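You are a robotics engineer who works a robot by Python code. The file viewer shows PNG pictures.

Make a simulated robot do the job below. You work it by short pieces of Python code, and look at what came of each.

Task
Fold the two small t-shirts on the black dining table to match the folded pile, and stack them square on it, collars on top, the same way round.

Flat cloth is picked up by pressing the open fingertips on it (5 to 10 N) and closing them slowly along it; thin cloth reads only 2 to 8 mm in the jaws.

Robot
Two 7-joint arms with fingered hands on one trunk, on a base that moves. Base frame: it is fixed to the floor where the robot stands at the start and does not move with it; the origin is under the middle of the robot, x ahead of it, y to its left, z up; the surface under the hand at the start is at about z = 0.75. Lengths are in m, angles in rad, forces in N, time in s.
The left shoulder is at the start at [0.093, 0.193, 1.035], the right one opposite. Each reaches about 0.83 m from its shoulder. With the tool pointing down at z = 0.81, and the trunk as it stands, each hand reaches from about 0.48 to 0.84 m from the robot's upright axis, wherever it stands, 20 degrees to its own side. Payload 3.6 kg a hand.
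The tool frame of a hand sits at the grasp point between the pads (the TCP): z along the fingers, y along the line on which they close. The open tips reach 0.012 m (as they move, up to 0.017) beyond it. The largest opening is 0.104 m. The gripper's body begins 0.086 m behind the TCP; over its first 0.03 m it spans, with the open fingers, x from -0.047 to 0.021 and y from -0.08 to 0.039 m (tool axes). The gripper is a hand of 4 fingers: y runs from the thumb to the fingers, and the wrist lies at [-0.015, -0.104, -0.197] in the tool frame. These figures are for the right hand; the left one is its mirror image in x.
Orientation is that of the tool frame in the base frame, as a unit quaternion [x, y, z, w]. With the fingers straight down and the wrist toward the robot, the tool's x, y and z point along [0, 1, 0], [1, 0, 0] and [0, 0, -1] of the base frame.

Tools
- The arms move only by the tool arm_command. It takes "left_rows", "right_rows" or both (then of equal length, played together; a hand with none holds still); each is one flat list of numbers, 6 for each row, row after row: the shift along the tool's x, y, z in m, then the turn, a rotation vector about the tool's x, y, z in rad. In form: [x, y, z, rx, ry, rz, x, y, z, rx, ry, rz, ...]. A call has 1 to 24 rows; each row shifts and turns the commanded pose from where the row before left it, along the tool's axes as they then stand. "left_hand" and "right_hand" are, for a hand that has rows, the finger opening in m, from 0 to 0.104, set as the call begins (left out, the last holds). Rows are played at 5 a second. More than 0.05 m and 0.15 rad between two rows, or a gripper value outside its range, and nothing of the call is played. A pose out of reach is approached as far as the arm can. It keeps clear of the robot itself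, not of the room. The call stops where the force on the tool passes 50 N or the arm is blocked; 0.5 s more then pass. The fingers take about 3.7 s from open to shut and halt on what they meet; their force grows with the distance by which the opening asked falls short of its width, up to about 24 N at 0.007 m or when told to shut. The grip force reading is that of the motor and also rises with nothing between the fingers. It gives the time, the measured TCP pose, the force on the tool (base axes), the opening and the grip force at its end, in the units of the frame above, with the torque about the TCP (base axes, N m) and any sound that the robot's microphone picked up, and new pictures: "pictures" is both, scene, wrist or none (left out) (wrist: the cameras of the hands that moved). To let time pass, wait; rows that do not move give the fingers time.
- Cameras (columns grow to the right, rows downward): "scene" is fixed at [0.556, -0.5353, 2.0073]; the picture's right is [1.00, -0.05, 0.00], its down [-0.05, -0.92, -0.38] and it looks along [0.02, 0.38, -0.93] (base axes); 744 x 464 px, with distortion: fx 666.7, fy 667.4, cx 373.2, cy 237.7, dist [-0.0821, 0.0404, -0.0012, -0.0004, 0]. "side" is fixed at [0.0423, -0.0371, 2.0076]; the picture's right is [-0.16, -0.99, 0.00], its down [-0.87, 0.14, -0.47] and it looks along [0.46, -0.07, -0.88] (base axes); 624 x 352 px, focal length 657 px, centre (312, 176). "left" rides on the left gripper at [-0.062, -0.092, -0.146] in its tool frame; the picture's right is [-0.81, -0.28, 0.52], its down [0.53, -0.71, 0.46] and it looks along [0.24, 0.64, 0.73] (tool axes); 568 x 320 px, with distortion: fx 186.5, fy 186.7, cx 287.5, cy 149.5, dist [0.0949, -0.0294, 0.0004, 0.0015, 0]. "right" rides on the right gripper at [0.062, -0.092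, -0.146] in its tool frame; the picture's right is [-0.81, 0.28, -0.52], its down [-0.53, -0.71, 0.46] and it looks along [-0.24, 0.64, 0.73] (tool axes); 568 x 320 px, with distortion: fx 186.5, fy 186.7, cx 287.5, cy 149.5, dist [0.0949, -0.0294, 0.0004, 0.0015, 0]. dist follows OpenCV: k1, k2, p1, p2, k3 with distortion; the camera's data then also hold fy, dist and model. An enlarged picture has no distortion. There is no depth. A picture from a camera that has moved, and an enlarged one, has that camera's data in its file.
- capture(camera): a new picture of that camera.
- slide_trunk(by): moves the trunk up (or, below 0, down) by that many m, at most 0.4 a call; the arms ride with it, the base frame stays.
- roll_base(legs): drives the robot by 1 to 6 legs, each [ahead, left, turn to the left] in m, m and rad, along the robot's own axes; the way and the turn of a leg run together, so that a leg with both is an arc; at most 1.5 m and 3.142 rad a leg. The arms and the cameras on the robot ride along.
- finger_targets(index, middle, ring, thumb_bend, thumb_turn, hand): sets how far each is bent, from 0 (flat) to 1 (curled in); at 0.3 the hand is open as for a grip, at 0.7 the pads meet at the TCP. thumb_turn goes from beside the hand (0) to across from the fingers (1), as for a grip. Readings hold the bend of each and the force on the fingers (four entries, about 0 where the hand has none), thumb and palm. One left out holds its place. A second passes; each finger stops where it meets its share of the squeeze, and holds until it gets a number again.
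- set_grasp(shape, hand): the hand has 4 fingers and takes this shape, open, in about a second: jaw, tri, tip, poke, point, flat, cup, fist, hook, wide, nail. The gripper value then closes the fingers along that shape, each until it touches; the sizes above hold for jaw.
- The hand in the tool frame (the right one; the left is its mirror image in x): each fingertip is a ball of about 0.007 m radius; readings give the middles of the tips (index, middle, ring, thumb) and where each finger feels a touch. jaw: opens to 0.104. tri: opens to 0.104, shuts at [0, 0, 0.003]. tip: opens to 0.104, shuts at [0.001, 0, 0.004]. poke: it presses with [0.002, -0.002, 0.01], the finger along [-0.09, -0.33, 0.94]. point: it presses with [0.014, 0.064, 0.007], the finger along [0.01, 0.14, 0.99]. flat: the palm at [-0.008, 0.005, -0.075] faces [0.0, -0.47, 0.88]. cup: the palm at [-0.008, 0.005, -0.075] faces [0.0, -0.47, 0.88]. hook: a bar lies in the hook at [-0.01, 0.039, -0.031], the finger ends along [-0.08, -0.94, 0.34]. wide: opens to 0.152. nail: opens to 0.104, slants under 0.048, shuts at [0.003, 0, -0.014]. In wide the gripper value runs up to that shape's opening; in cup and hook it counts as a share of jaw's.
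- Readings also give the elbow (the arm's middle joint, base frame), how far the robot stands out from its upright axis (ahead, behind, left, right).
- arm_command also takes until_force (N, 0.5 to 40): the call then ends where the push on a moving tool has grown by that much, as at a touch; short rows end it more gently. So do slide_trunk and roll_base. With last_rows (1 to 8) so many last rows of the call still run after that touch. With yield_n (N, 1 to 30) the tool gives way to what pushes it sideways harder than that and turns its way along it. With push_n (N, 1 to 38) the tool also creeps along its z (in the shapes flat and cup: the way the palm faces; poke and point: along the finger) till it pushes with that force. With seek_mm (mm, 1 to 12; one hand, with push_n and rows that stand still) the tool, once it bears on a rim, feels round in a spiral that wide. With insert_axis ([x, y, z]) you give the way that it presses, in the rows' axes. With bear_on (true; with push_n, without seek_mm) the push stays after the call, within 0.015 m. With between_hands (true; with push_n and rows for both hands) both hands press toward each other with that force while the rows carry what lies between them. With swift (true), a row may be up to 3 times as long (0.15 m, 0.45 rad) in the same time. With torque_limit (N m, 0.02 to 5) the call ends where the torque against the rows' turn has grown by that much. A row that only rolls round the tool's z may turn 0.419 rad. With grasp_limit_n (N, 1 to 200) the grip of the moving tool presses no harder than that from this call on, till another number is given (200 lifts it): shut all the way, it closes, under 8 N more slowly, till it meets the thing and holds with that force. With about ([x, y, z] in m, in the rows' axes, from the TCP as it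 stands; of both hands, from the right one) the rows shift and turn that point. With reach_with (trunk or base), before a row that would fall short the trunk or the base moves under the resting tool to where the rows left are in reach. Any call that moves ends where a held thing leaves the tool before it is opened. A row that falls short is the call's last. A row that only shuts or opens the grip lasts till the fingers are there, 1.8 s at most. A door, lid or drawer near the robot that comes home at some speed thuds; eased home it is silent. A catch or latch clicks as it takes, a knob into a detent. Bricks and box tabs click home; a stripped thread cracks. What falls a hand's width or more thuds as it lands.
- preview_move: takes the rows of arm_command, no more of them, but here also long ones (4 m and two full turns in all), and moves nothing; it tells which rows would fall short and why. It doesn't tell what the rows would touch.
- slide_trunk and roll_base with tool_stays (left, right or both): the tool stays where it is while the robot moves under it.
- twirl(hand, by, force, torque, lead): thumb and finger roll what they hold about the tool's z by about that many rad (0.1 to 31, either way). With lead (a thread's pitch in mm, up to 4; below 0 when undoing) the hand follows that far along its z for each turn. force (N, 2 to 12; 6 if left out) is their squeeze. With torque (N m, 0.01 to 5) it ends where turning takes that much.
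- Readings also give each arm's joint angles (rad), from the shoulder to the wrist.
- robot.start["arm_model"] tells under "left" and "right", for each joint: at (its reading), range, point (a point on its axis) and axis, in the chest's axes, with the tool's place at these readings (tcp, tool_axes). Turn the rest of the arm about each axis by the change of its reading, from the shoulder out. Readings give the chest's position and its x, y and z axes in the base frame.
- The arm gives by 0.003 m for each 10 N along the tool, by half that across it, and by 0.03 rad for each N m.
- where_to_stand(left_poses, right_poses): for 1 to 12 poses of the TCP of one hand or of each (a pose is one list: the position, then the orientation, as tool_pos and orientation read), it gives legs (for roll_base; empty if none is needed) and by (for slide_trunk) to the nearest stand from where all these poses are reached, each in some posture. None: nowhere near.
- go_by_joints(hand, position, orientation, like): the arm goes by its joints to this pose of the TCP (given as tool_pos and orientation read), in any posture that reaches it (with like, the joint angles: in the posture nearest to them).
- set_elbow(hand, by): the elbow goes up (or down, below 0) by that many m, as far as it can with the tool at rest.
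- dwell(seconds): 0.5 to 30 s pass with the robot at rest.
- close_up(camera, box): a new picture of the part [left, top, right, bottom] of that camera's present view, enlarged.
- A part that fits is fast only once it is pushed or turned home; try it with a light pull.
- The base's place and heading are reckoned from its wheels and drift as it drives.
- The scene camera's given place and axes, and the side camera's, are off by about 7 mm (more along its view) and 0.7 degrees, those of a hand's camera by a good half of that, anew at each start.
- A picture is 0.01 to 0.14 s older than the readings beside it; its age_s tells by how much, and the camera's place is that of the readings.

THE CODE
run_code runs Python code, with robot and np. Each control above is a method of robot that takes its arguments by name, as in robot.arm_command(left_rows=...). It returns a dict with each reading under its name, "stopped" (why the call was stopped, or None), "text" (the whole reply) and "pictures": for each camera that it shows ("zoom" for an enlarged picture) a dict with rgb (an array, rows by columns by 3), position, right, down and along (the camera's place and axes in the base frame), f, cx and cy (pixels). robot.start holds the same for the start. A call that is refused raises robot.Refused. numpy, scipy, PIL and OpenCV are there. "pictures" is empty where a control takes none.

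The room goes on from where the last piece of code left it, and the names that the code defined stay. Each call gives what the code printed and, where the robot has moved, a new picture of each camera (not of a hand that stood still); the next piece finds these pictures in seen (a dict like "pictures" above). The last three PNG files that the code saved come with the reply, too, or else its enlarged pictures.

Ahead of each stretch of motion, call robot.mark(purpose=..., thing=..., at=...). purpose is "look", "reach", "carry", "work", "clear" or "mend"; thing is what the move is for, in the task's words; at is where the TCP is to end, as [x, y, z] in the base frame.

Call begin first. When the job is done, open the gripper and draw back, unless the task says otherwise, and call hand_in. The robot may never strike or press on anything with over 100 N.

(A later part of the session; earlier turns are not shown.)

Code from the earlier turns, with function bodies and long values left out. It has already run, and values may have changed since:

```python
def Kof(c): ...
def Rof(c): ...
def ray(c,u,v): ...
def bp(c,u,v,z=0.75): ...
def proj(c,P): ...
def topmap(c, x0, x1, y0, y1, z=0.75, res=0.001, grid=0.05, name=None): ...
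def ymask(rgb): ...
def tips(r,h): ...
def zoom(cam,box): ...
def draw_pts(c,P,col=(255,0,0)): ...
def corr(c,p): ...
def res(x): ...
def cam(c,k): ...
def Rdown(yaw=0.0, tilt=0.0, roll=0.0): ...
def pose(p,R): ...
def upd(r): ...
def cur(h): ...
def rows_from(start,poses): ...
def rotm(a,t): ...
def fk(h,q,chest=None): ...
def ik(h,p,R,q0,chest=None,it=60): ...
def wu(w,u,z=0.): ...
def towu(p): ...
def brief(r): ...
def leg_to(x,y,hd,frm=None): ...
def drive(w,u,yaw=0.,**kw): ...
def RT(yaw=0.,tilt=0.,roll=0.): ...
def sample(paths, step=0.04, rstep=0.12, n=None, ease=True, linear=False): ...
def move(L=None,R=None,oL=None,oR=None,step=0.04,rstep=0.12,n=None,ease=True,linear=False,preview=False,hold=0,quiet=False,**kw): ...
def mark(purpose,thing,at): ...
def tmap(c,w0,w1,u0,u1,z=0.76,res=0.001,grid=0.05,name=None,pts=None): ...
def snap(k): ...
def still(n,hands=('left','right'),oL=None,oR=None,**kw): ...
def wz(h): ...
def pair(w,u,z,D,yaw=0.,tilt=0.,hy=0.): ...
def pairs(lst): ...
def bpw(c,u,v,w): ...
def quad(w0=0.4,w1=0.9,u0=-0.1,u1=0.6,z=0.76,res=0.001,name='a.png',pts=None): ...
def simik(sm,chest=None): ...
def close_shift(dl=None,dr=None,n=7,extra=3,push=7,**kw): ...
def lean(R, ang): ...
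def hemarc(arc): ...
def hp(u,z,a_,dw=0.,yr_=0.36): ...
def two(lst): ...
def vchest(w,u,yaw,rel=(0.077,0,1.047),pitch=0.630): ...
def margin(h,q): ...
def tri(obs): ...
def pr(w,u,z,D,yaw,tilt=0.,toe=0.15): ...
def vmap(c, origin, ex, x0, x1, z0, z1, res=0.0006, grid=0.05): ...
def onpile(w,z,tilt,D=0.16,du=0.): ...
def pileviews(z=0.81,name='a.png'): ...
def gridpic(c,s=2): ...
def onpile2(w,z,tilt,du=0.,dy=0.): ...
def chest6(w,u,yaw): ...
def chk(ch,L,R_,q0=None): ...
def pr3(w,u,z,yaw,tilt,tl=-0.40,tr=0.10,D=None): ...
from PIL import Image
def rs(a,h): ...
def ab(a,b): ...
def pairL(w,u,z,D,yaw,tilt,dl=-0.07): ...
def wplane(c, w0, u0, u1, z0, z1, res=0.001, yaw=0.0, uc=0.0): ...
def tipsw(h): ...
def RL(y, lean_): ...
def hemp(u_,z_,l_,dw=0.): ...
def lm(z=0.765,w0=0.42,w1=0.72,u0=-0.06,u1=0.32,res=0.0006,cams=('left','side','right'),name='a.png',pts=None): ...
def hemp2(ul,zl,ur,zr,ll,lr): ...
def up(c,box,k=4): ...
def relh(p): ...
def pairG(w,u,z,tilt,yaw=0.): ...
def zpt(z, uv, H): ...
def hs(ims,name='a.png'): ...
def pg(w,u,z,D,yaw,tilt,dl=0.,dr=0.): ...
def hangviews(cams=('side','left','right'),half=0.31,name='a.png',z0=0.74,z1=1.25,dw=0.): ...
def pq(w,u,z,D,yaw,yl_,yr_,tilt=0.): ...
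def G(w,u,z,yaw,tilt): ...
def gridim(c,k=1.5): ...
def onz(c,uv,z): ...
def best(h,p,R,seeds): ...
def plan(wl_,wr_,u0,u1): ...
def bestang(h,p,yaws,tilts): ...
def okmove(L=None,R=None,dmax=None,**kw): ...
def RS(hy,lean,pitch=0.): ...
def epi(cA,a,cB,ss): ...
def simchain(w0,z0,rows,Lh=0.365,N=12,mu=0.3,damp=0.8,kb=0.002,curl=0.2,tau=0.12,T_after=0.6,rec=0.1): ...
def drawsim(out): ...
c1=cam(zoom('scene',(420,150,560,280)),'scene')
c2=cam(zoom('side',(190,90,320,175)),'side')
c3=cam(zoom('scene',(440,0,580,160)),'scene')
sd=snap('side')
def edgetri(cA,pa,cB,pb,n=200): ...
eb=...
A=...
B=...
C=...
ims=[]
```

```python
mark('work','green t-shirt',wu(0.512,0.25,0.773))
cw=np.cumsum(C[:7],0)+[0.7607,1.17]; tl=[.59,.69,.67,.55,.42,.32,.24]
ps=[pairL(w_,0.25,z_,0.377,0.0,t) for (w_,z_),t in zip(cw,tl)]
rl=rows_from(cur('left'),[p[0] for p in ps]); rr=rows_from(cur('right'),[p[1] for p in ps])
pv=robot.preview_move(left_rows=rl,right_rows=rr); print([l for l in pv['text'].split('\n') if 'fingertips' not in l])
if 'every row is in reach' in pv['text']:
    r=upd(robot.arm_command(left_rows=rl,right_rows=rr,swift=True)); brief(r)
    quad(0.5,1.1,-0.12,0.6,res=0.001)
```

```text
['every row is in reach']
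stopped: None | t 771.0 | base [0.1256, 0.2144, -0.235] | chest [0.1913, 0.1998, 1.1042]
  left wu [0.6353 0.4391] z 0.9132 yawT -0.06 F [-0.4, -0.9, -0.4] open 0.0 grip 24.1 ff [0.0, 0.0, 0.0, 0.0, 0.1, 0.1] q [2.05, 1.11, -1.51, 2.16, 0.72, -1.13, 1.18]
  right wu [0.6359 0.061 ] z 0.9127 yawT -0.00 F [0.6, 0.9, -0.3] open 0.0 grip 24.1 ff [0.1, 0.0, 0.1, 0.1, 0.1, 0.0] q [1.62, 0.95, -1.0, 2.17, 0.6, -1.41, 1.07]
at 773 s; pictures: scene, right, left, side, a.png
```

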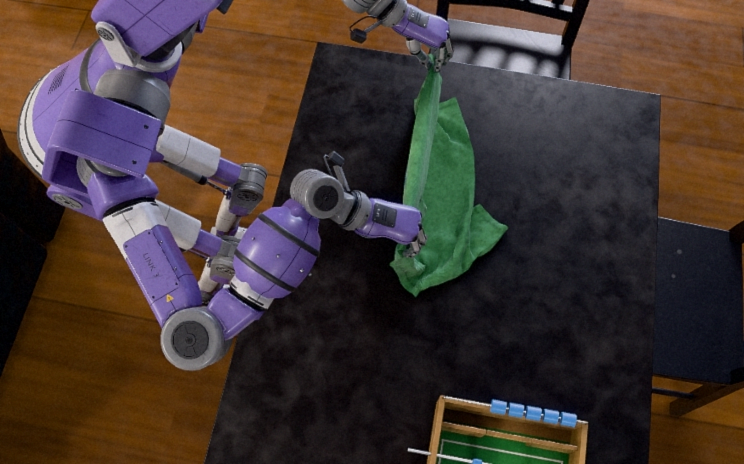

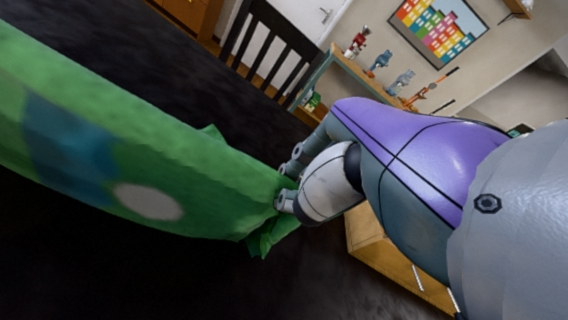

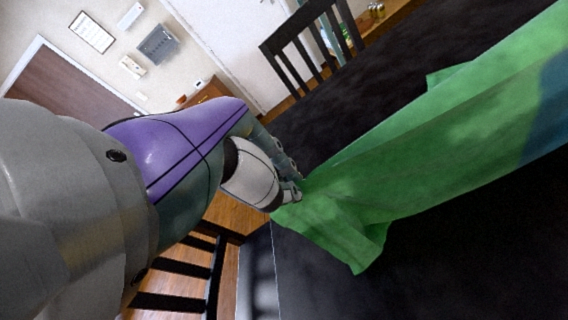

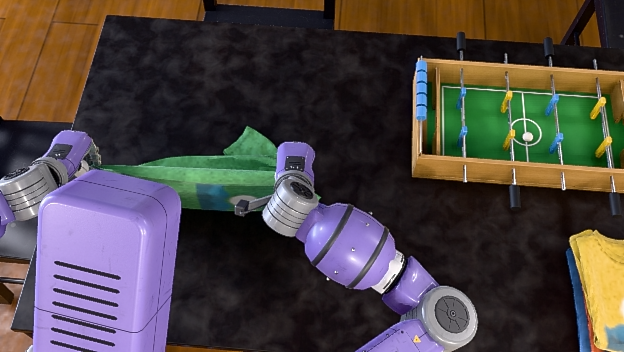

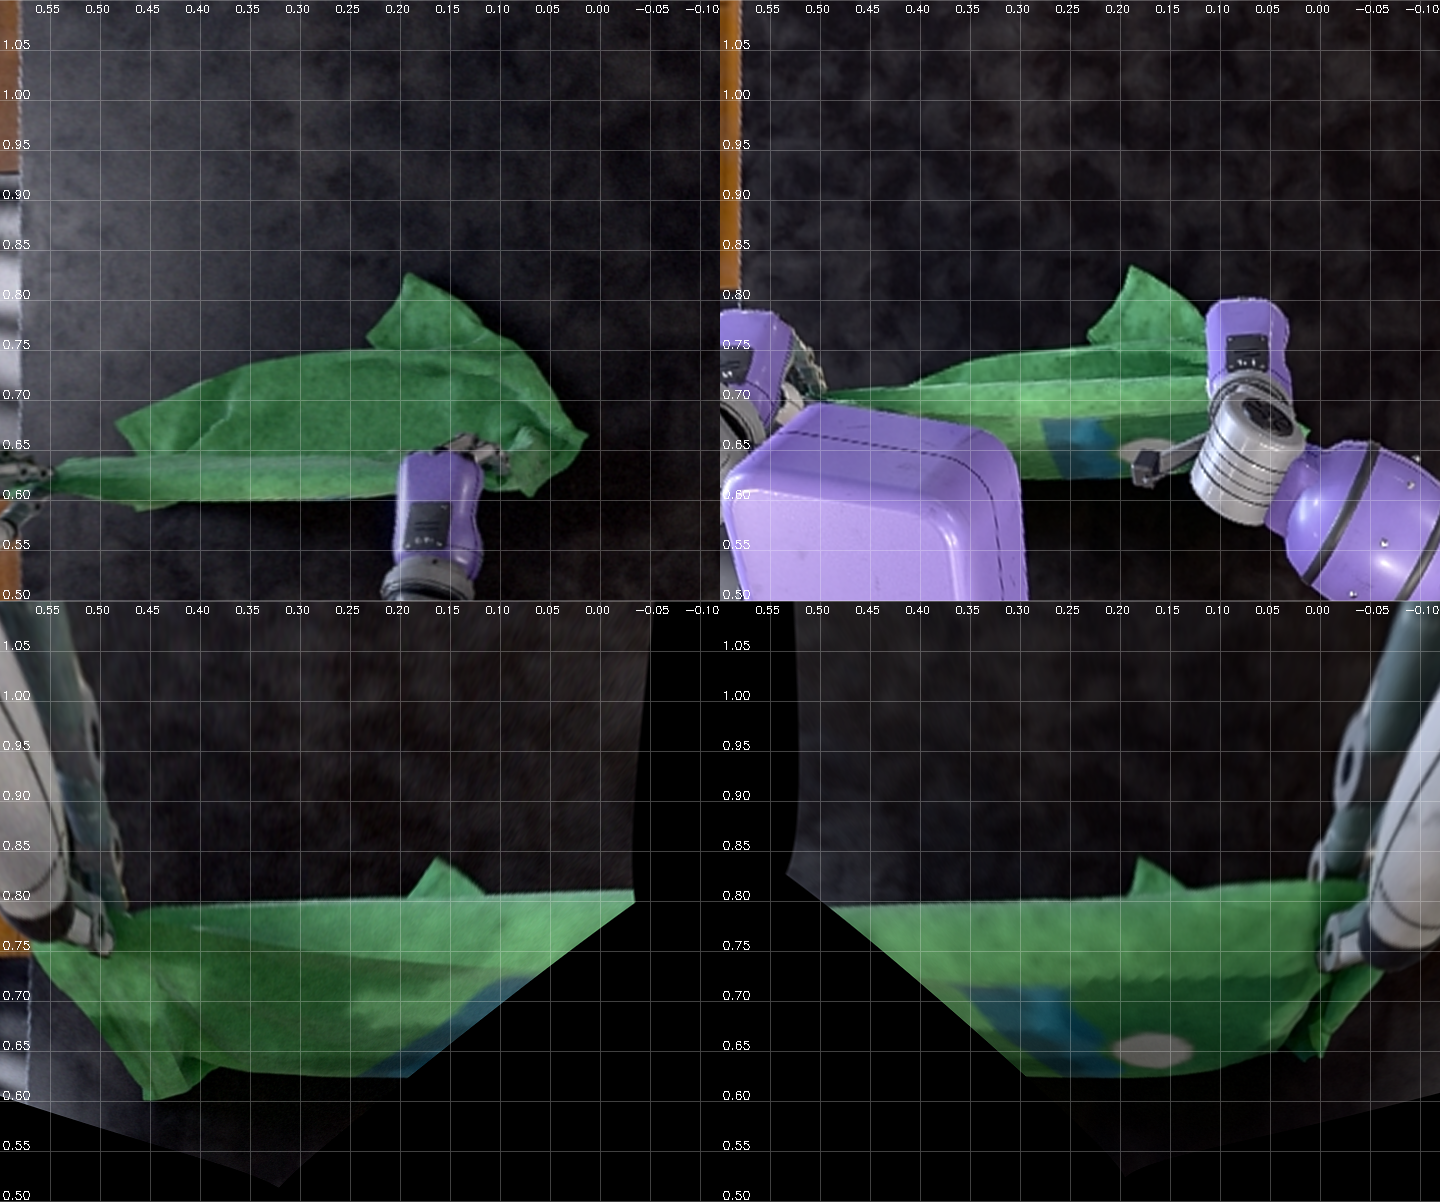

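```python
mark('work','green t-shirt',wu(0.43,0.25,0.775))
r=drive(-0.03,0.235,0.,tool_stays='both')
if not r['stopped']:
    r=okmove(**two([pairL(*x) for x in[(0.565,0.25,0.865,0.377,0.0,.18),(0.50,0.25,0.825,0.377,0.01,.1),(0.45,0.25,0.80,0.377,0.02,.05)]]),dmax=0.381,step=0.035)
    quad(0.35,0.9,-0.12,0.6,res=0.0008)
```

```text
stopped: None | t 775.4 | base [0.0252, 0.2392, -0.245] | chest [0.0928, 0.2213, 1.1048]
  left wu [0.6354 0.441 ] z 0.9129 yawT -0.07 F [-0.1, -0.7, 0.0] open 0.0 grip 23.9 ff [0.0, 0.0, 0.0, 0.1, 0.0, 0.0] q [2.07, 0.91, -1.52, 1.72, 0.83, -0.97, 0.97]
  right wu [0.6369 0.0632] z 0.9122 yawT 0.00 F [0.5, 0.8, 0.2] open 0.0 grip 24.0 ff [0.0, 0.1, 0.0, 0.0, 0.1, 0.0] q [1.72, 0.73, -1.03, 1.73, 0.62, -1.26, 0.87]
stopped: None | t 777.7 | base [0.0251, 0.2393, -0.245] | chest [0.0926, 0.2215, 1.1046]
  left wu [0.4459 0.4384] z 0.8003 yawT -0.06 F [-0.2, -0.8, 0.1] open 0.0 grip 24.0 ff [0.0, 0.0, 0.1, 0.1, 0.1, 0.0] q [1.83, 1.18, -1.61, 2.31, 0.58, -1.15, 1.3]
  right wu [0.4529 0.0613] z 0.8004 yawT 0.02 F [0.9, 1.0, -0.1] open 0.0 grip 24.5 ff [0.0, 0.0, 0.0, 0.1, 0.1, 0.0] q [1.39, 1.02, -1.09, 2.28, 0.53, -1.37, 1.17]
at 778 s; pictures: scene, right, left, side, a.png
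```

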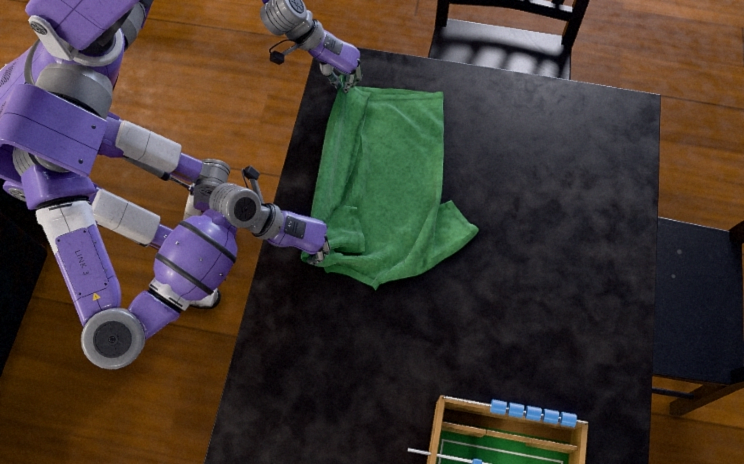

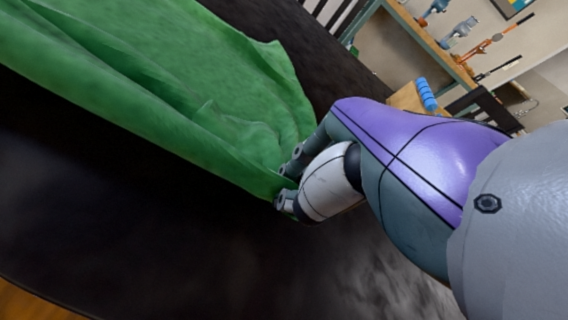

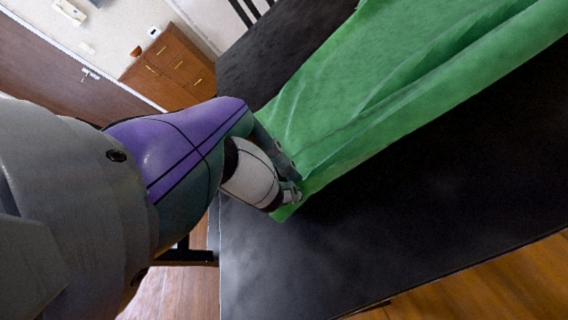

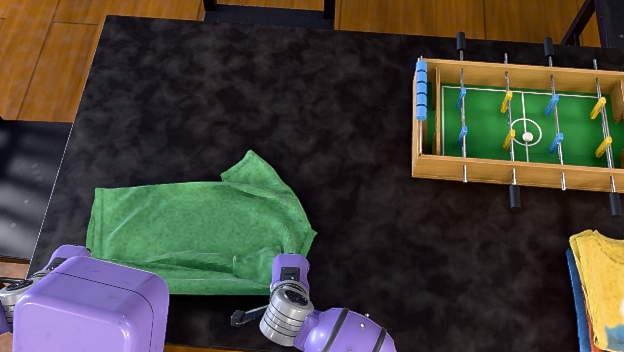

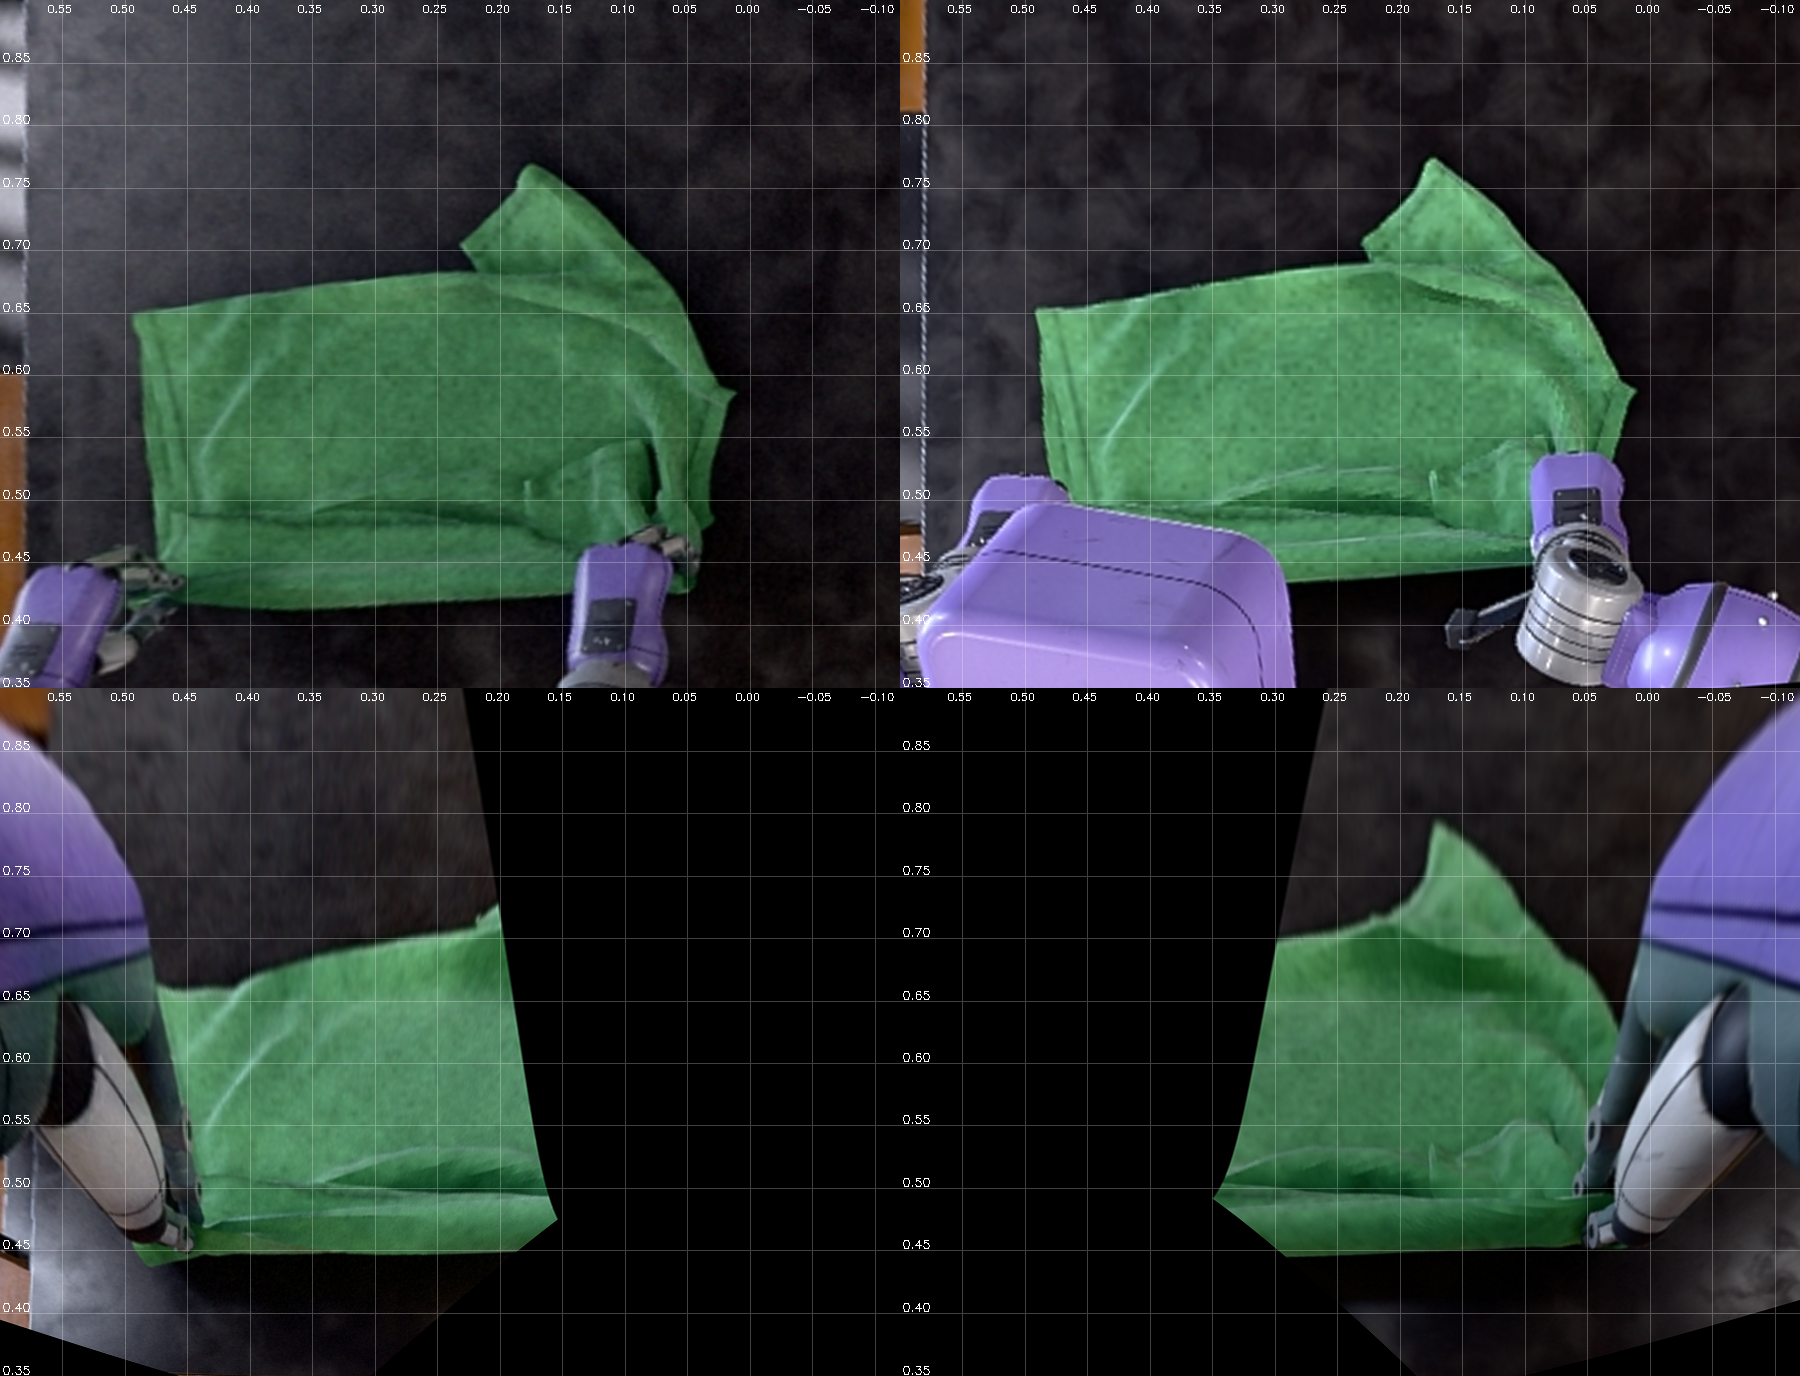

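```python
c1=cam(zoom('scene',(300,70,460,170)),'scene'); c2=cam(zoom('scene',(295,180,485,300)),'scene'); c3=cam(zoom('side',(150,140,340,305)),'side')
Image.fromarray(gridim(c1,2)).save('a.png'); Image.fromarray(gridim(c2,2)).save('b.png'); Image.fromarray(gridim(c3,2.5)).save('c.png')
```

```text
at 778 s; pictures: a.png, b.png, c.png
```

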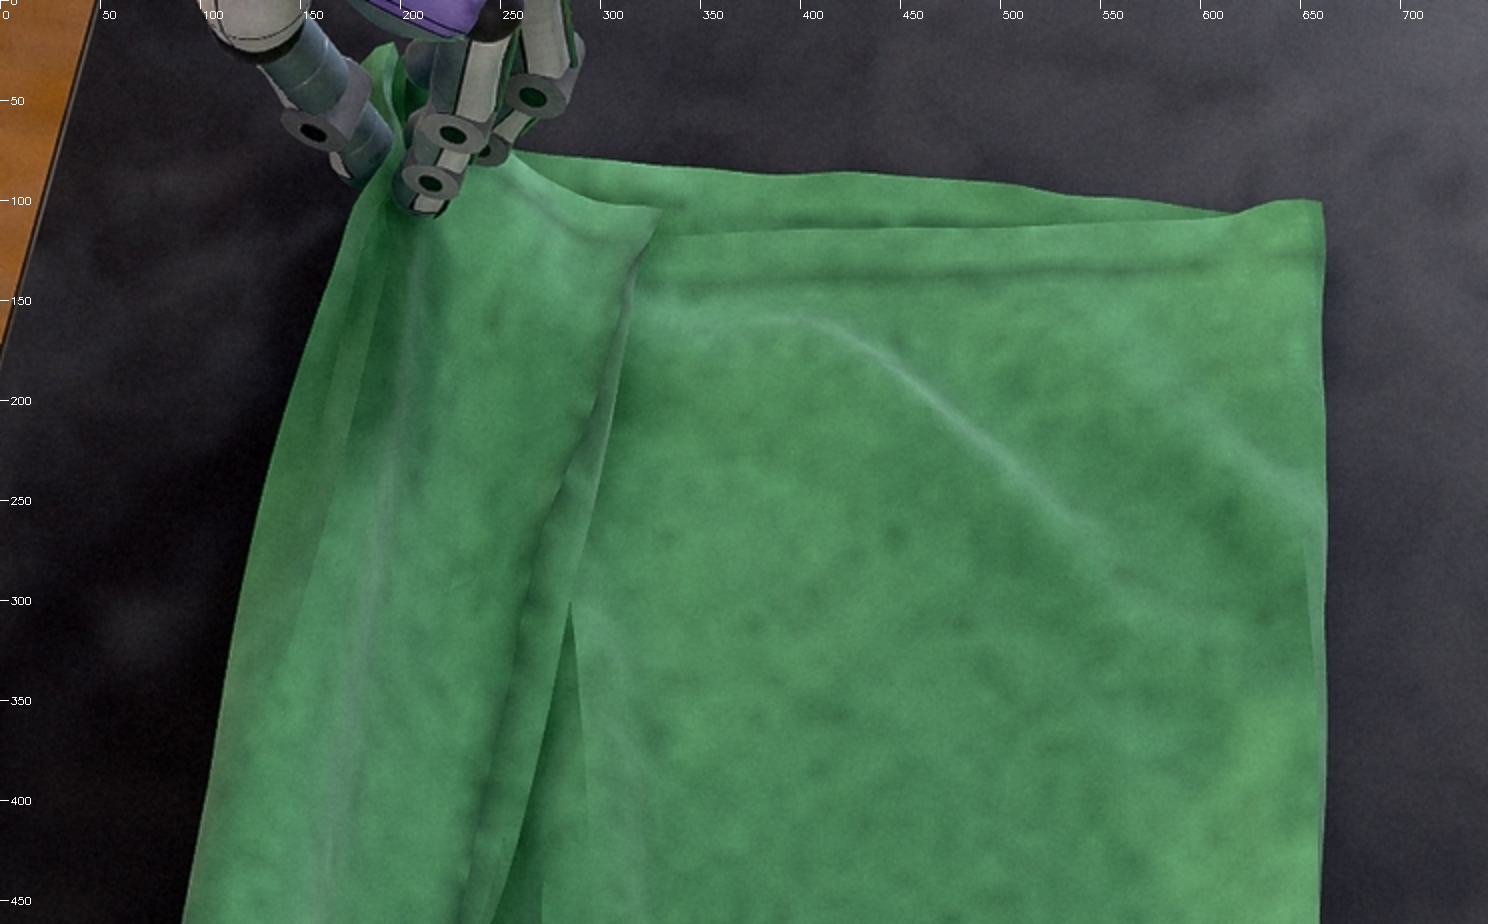

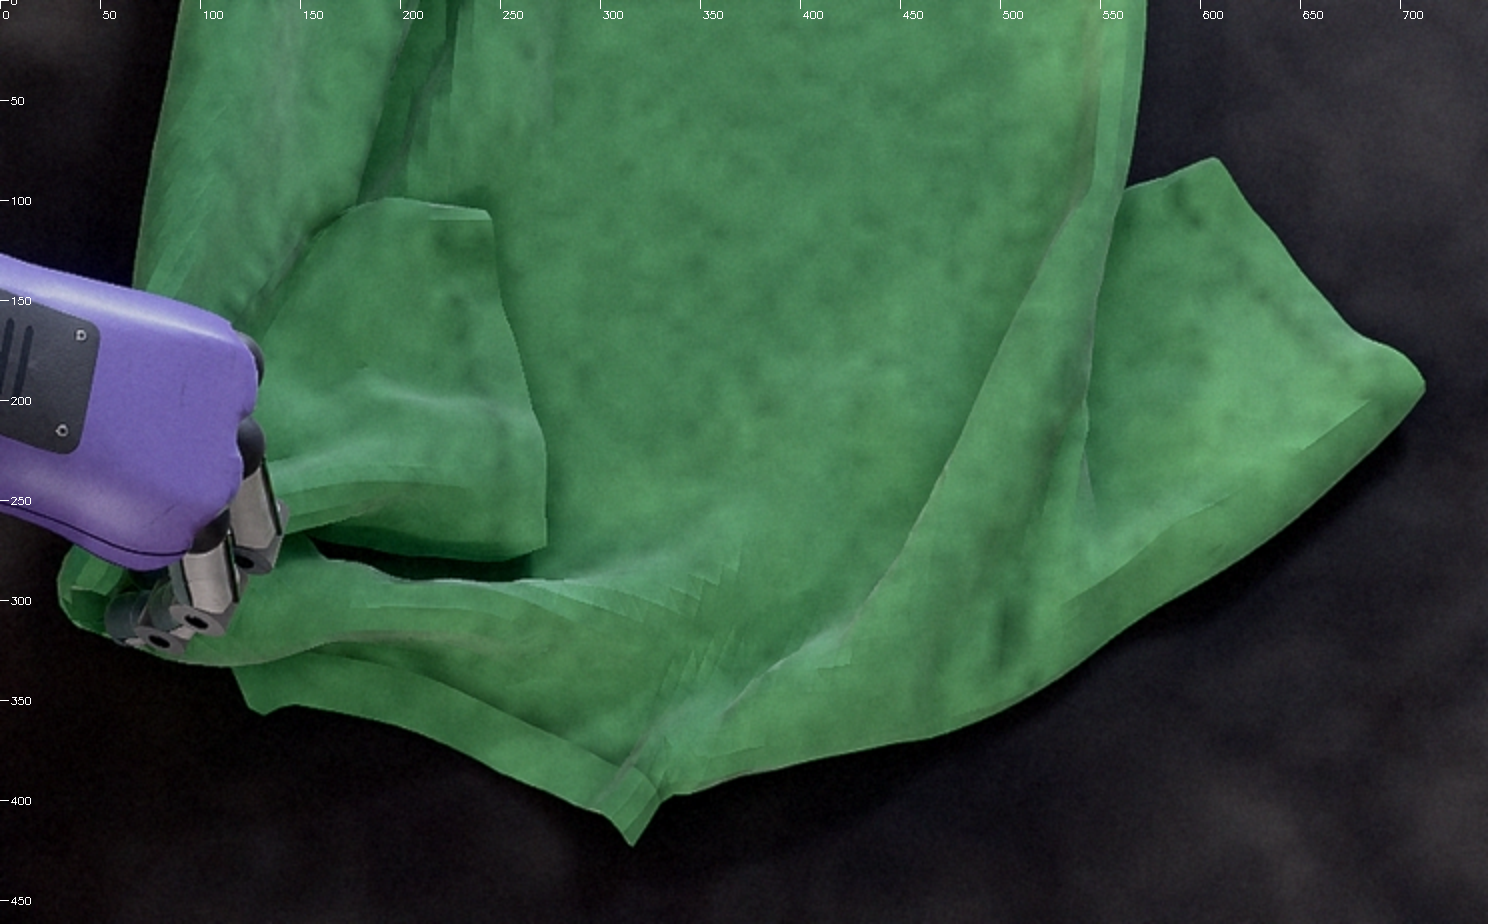

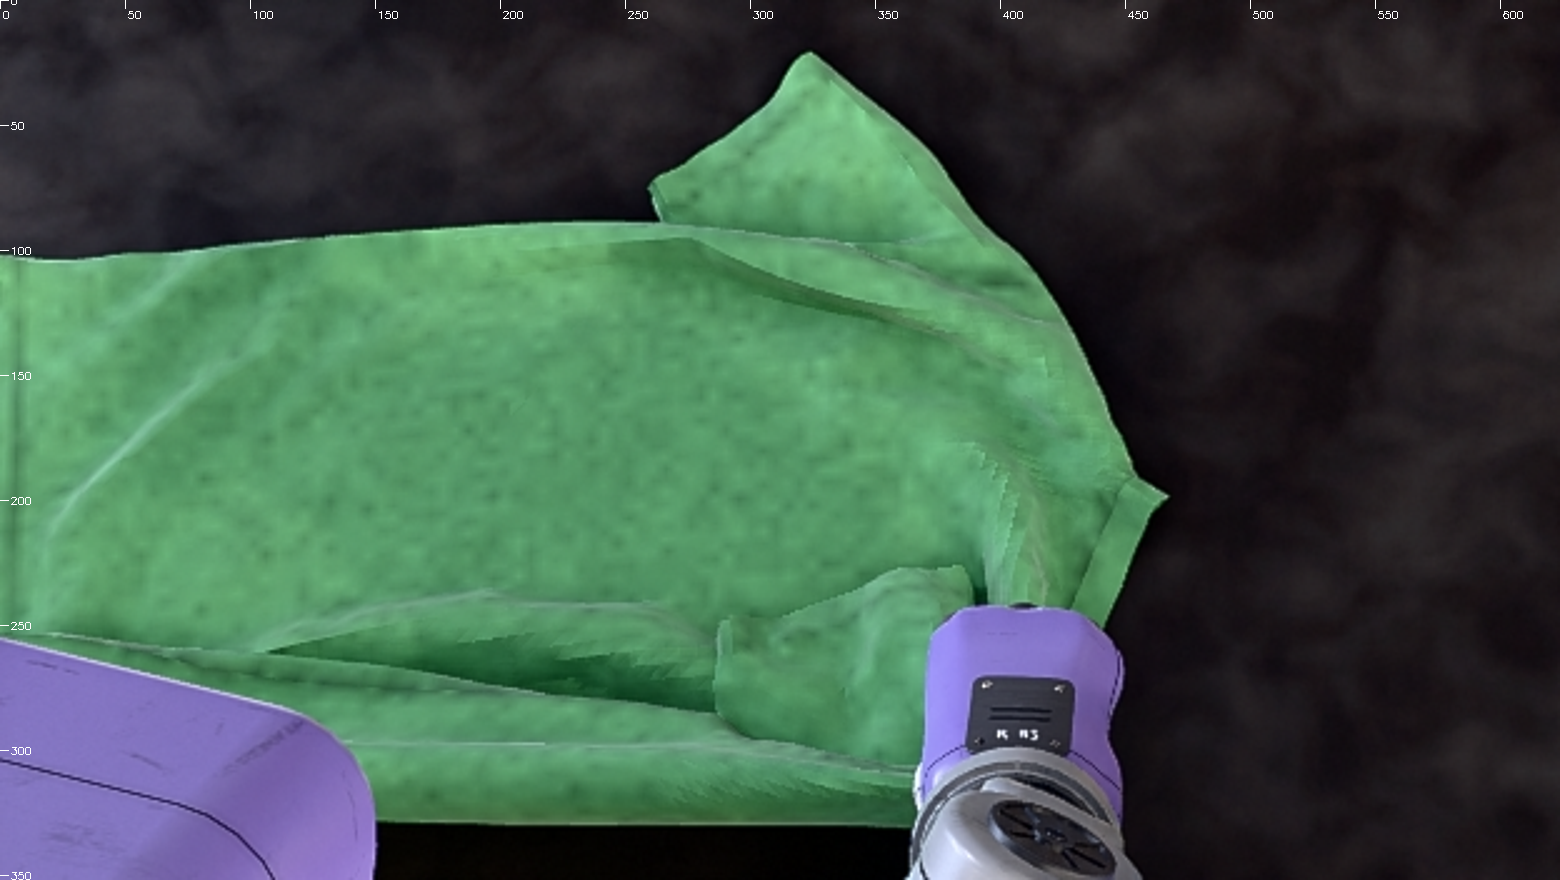

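```python
r=okmove(L=[(wu(0.425,0.4385,0.785),RT(-0.06,0.03)),(wu(0.409,0.4385,0.773),RT(-0.06,0.02))],R=[(wu(0.43,0.0605,0.786),RT(0.04,0.03)),(wu(0.412,0.060,0.773),RT(0.06,0.02))],dmax=0.381,step=0.02)
if r:
    mark('clear','green t-shirt',wu(0.39,0.25,0.83))
    r=okmove(L=[(wu(0.390,0.4385,0.773),RT(-0.06,0.0))],R=[(wu(0.393,0.060,0.773),RT(0.12,0.0))],oL=0.04,oR=0.04,n=7,ease=False)
    quad(0.35,0.9,-0.12,0.6,res=0.0008)
```

```text
stopped: None | t 779.1 | base [0.0251, 0.2393, -0.245] | chest [0.0926, 0.2216, 1.1046]
  left wu [0.409 0.439] z 0.7729 yawT -0.06 F [0.0, -1.2, 0.7] open 0.0 grip 24.0 ff [0.1, 0.0, 0.0, 0.1, 0.0, 0.0] q [1.74, 1.22, -1.64, 2.38, 0.47, -1.15, 1.37]
  right wu [0.4127 0.0602] z 0.7732 yawT 0.06 F [1.4, 0.9, 0.8] open 0.0 grip 23.5 ff [0.0, 0.0, 0.0, 0.0, 0.0, 0.0] q [1.29, 1.08, -1.13, 2.37, 0.46, -1.32, 1.19]
stopped: None | t 780.9 | base [0.0251, 0.2393, -0.245] | chest [0.0927, 0.2214, 1.105]
  left wu [0.3903 0.4381] z 0.7728 yawT -0.06 F [0.2, -0.6, 0.4] open 0.0409 grip 0.1 ff [0.1, 0.0, 0.1, 0.0, 0.0, 0.0] q [1.77, 1.23, -1.69, 2.43, 0.48, -1.18, 1.39]
  right wu [0.393  0.0594] z 0.7724 yawT 0.12 F [0.5, 0.2, 0.2] open 0.0409 grip 0.1 ff [0.0, 0.0, 0.0, 0.1, 0.1, 0.0] q [1.27, 1.13, -1.13, 2.41, 0.49, -1.29, 1.16]
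at 781 s; pictures: scene, right, left, side, a.png
```

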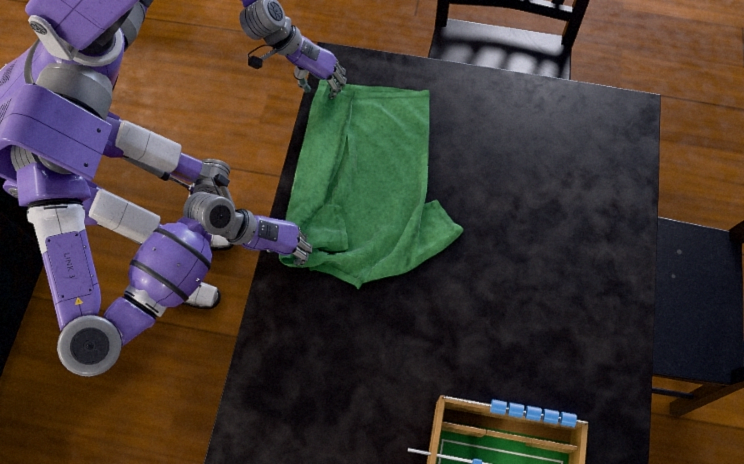

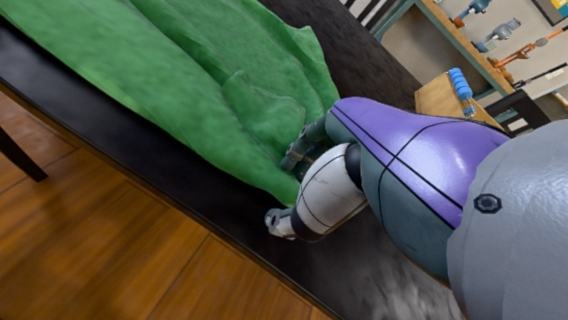

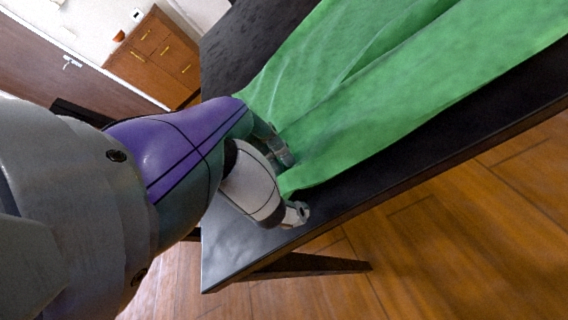

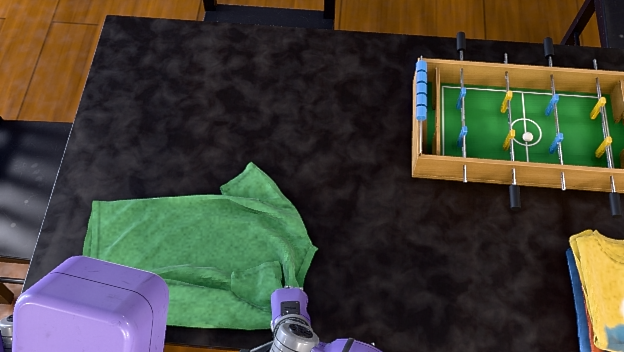

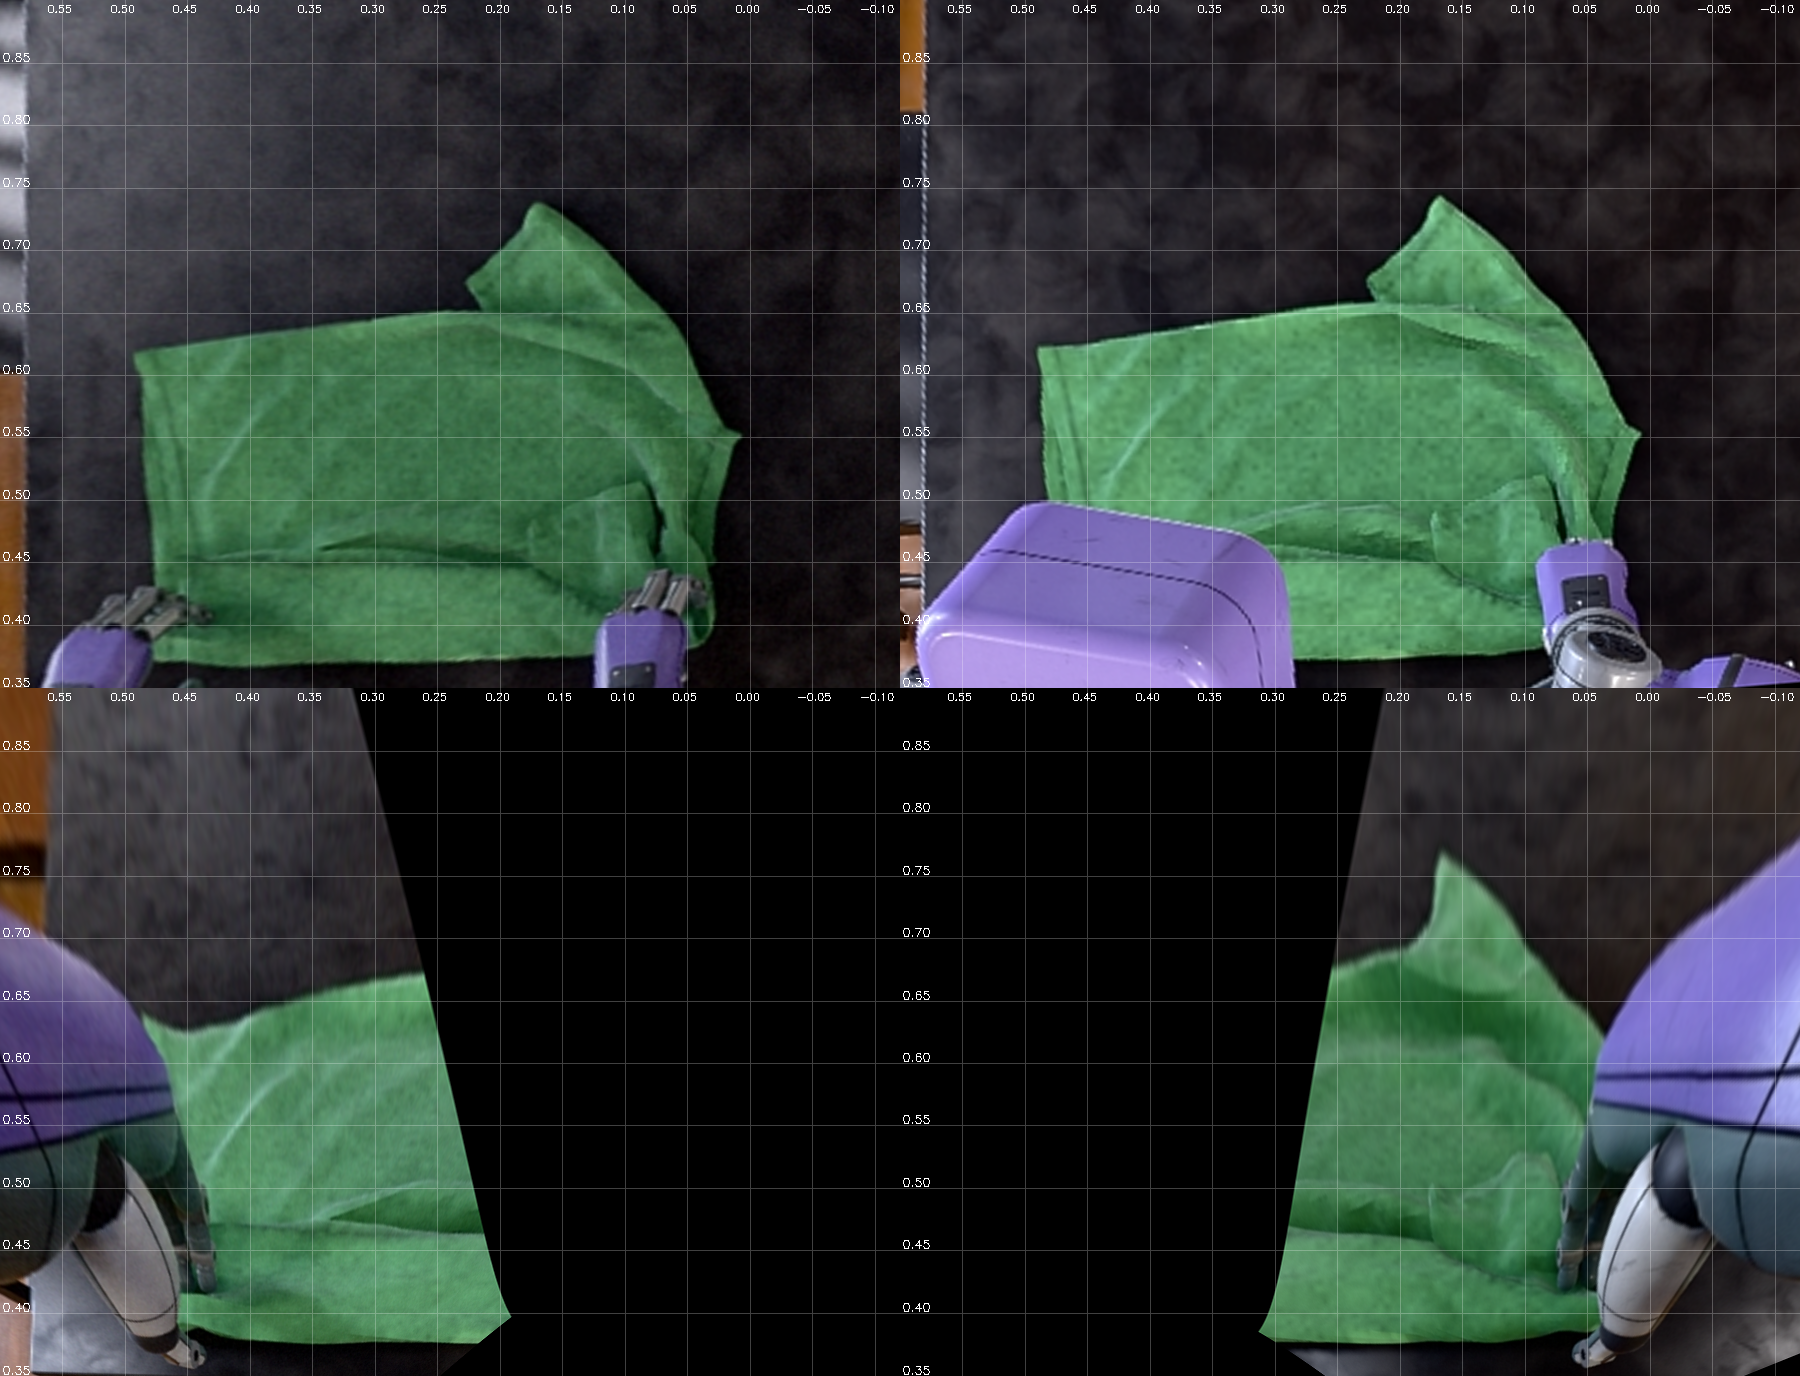

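```python
mark('reach','green t-shirt',wu(0.695,0.16,0.765))
r=okmove(L=[(wu(0.395,0.4385,0.81),RT(-0.06,0.0)),(wu(0.48,0.443,0.835),RT(0.02,0.02)),(wu(0.585,0.447,0.80),RT(0.12,0.03))],
         R=[(wu(0.398,0.062,0.815),RT(0.14,0.0)),(wu(0.54,0.11,0.85),RT(0.18,0.03)),(wu(0.693,0.16,0.808),RT(0.22,0.05))],oL=0.03,oR=0.04)
pts=[t[:2] for t in tipsw('left')+tipsw('right')]; print(tipsw('left'),tipsw('right'))
quad(0.35,0.8,-0.03,0.55,res=0.00065,pts=pts)
```

```text
stopped: None | t 784.0 | base [0.025, 0.2393, -0.245] | chest [0.0926, 0.2214, 1.1042]
  left wu [0.5851 0.4471] z 0.8001 yawT 0.11 F [0.7, -0.7, 0.1] open 0.0301 grip 0.0 ff [0.0, 0.0, 0.1, 0.0, 0.0, 0.1] q [1.91, 0.88, -1.57, 1.74, 0.76, -1.1, 1.19]
  right wu [0.6923 0.1623] z 0.8086 yawT 0.22 F [0.4, 0.8, 0.4] open 0.0409 grip 0.1 ff [0.0, 0.1, 0.1, 0.0, 0.0, 0.1] q [1.76, 0.32, -1.13, 1.08, 0.78, -1.03, 0.51]
[[0.608, 0.445, 0.797], [0.606, 0.461, 0.797], [0.606, 0.476, 0.801], [0.562, 0.444, 0.796]] [[0.718, 0.174, 0.806], [0.721, 0.157, 0.805], [0.724, 0.142, 0.809], [0.665, 0.156, 0.804]]
at 784 s; pictures: scene, right, left, side, a.png
```

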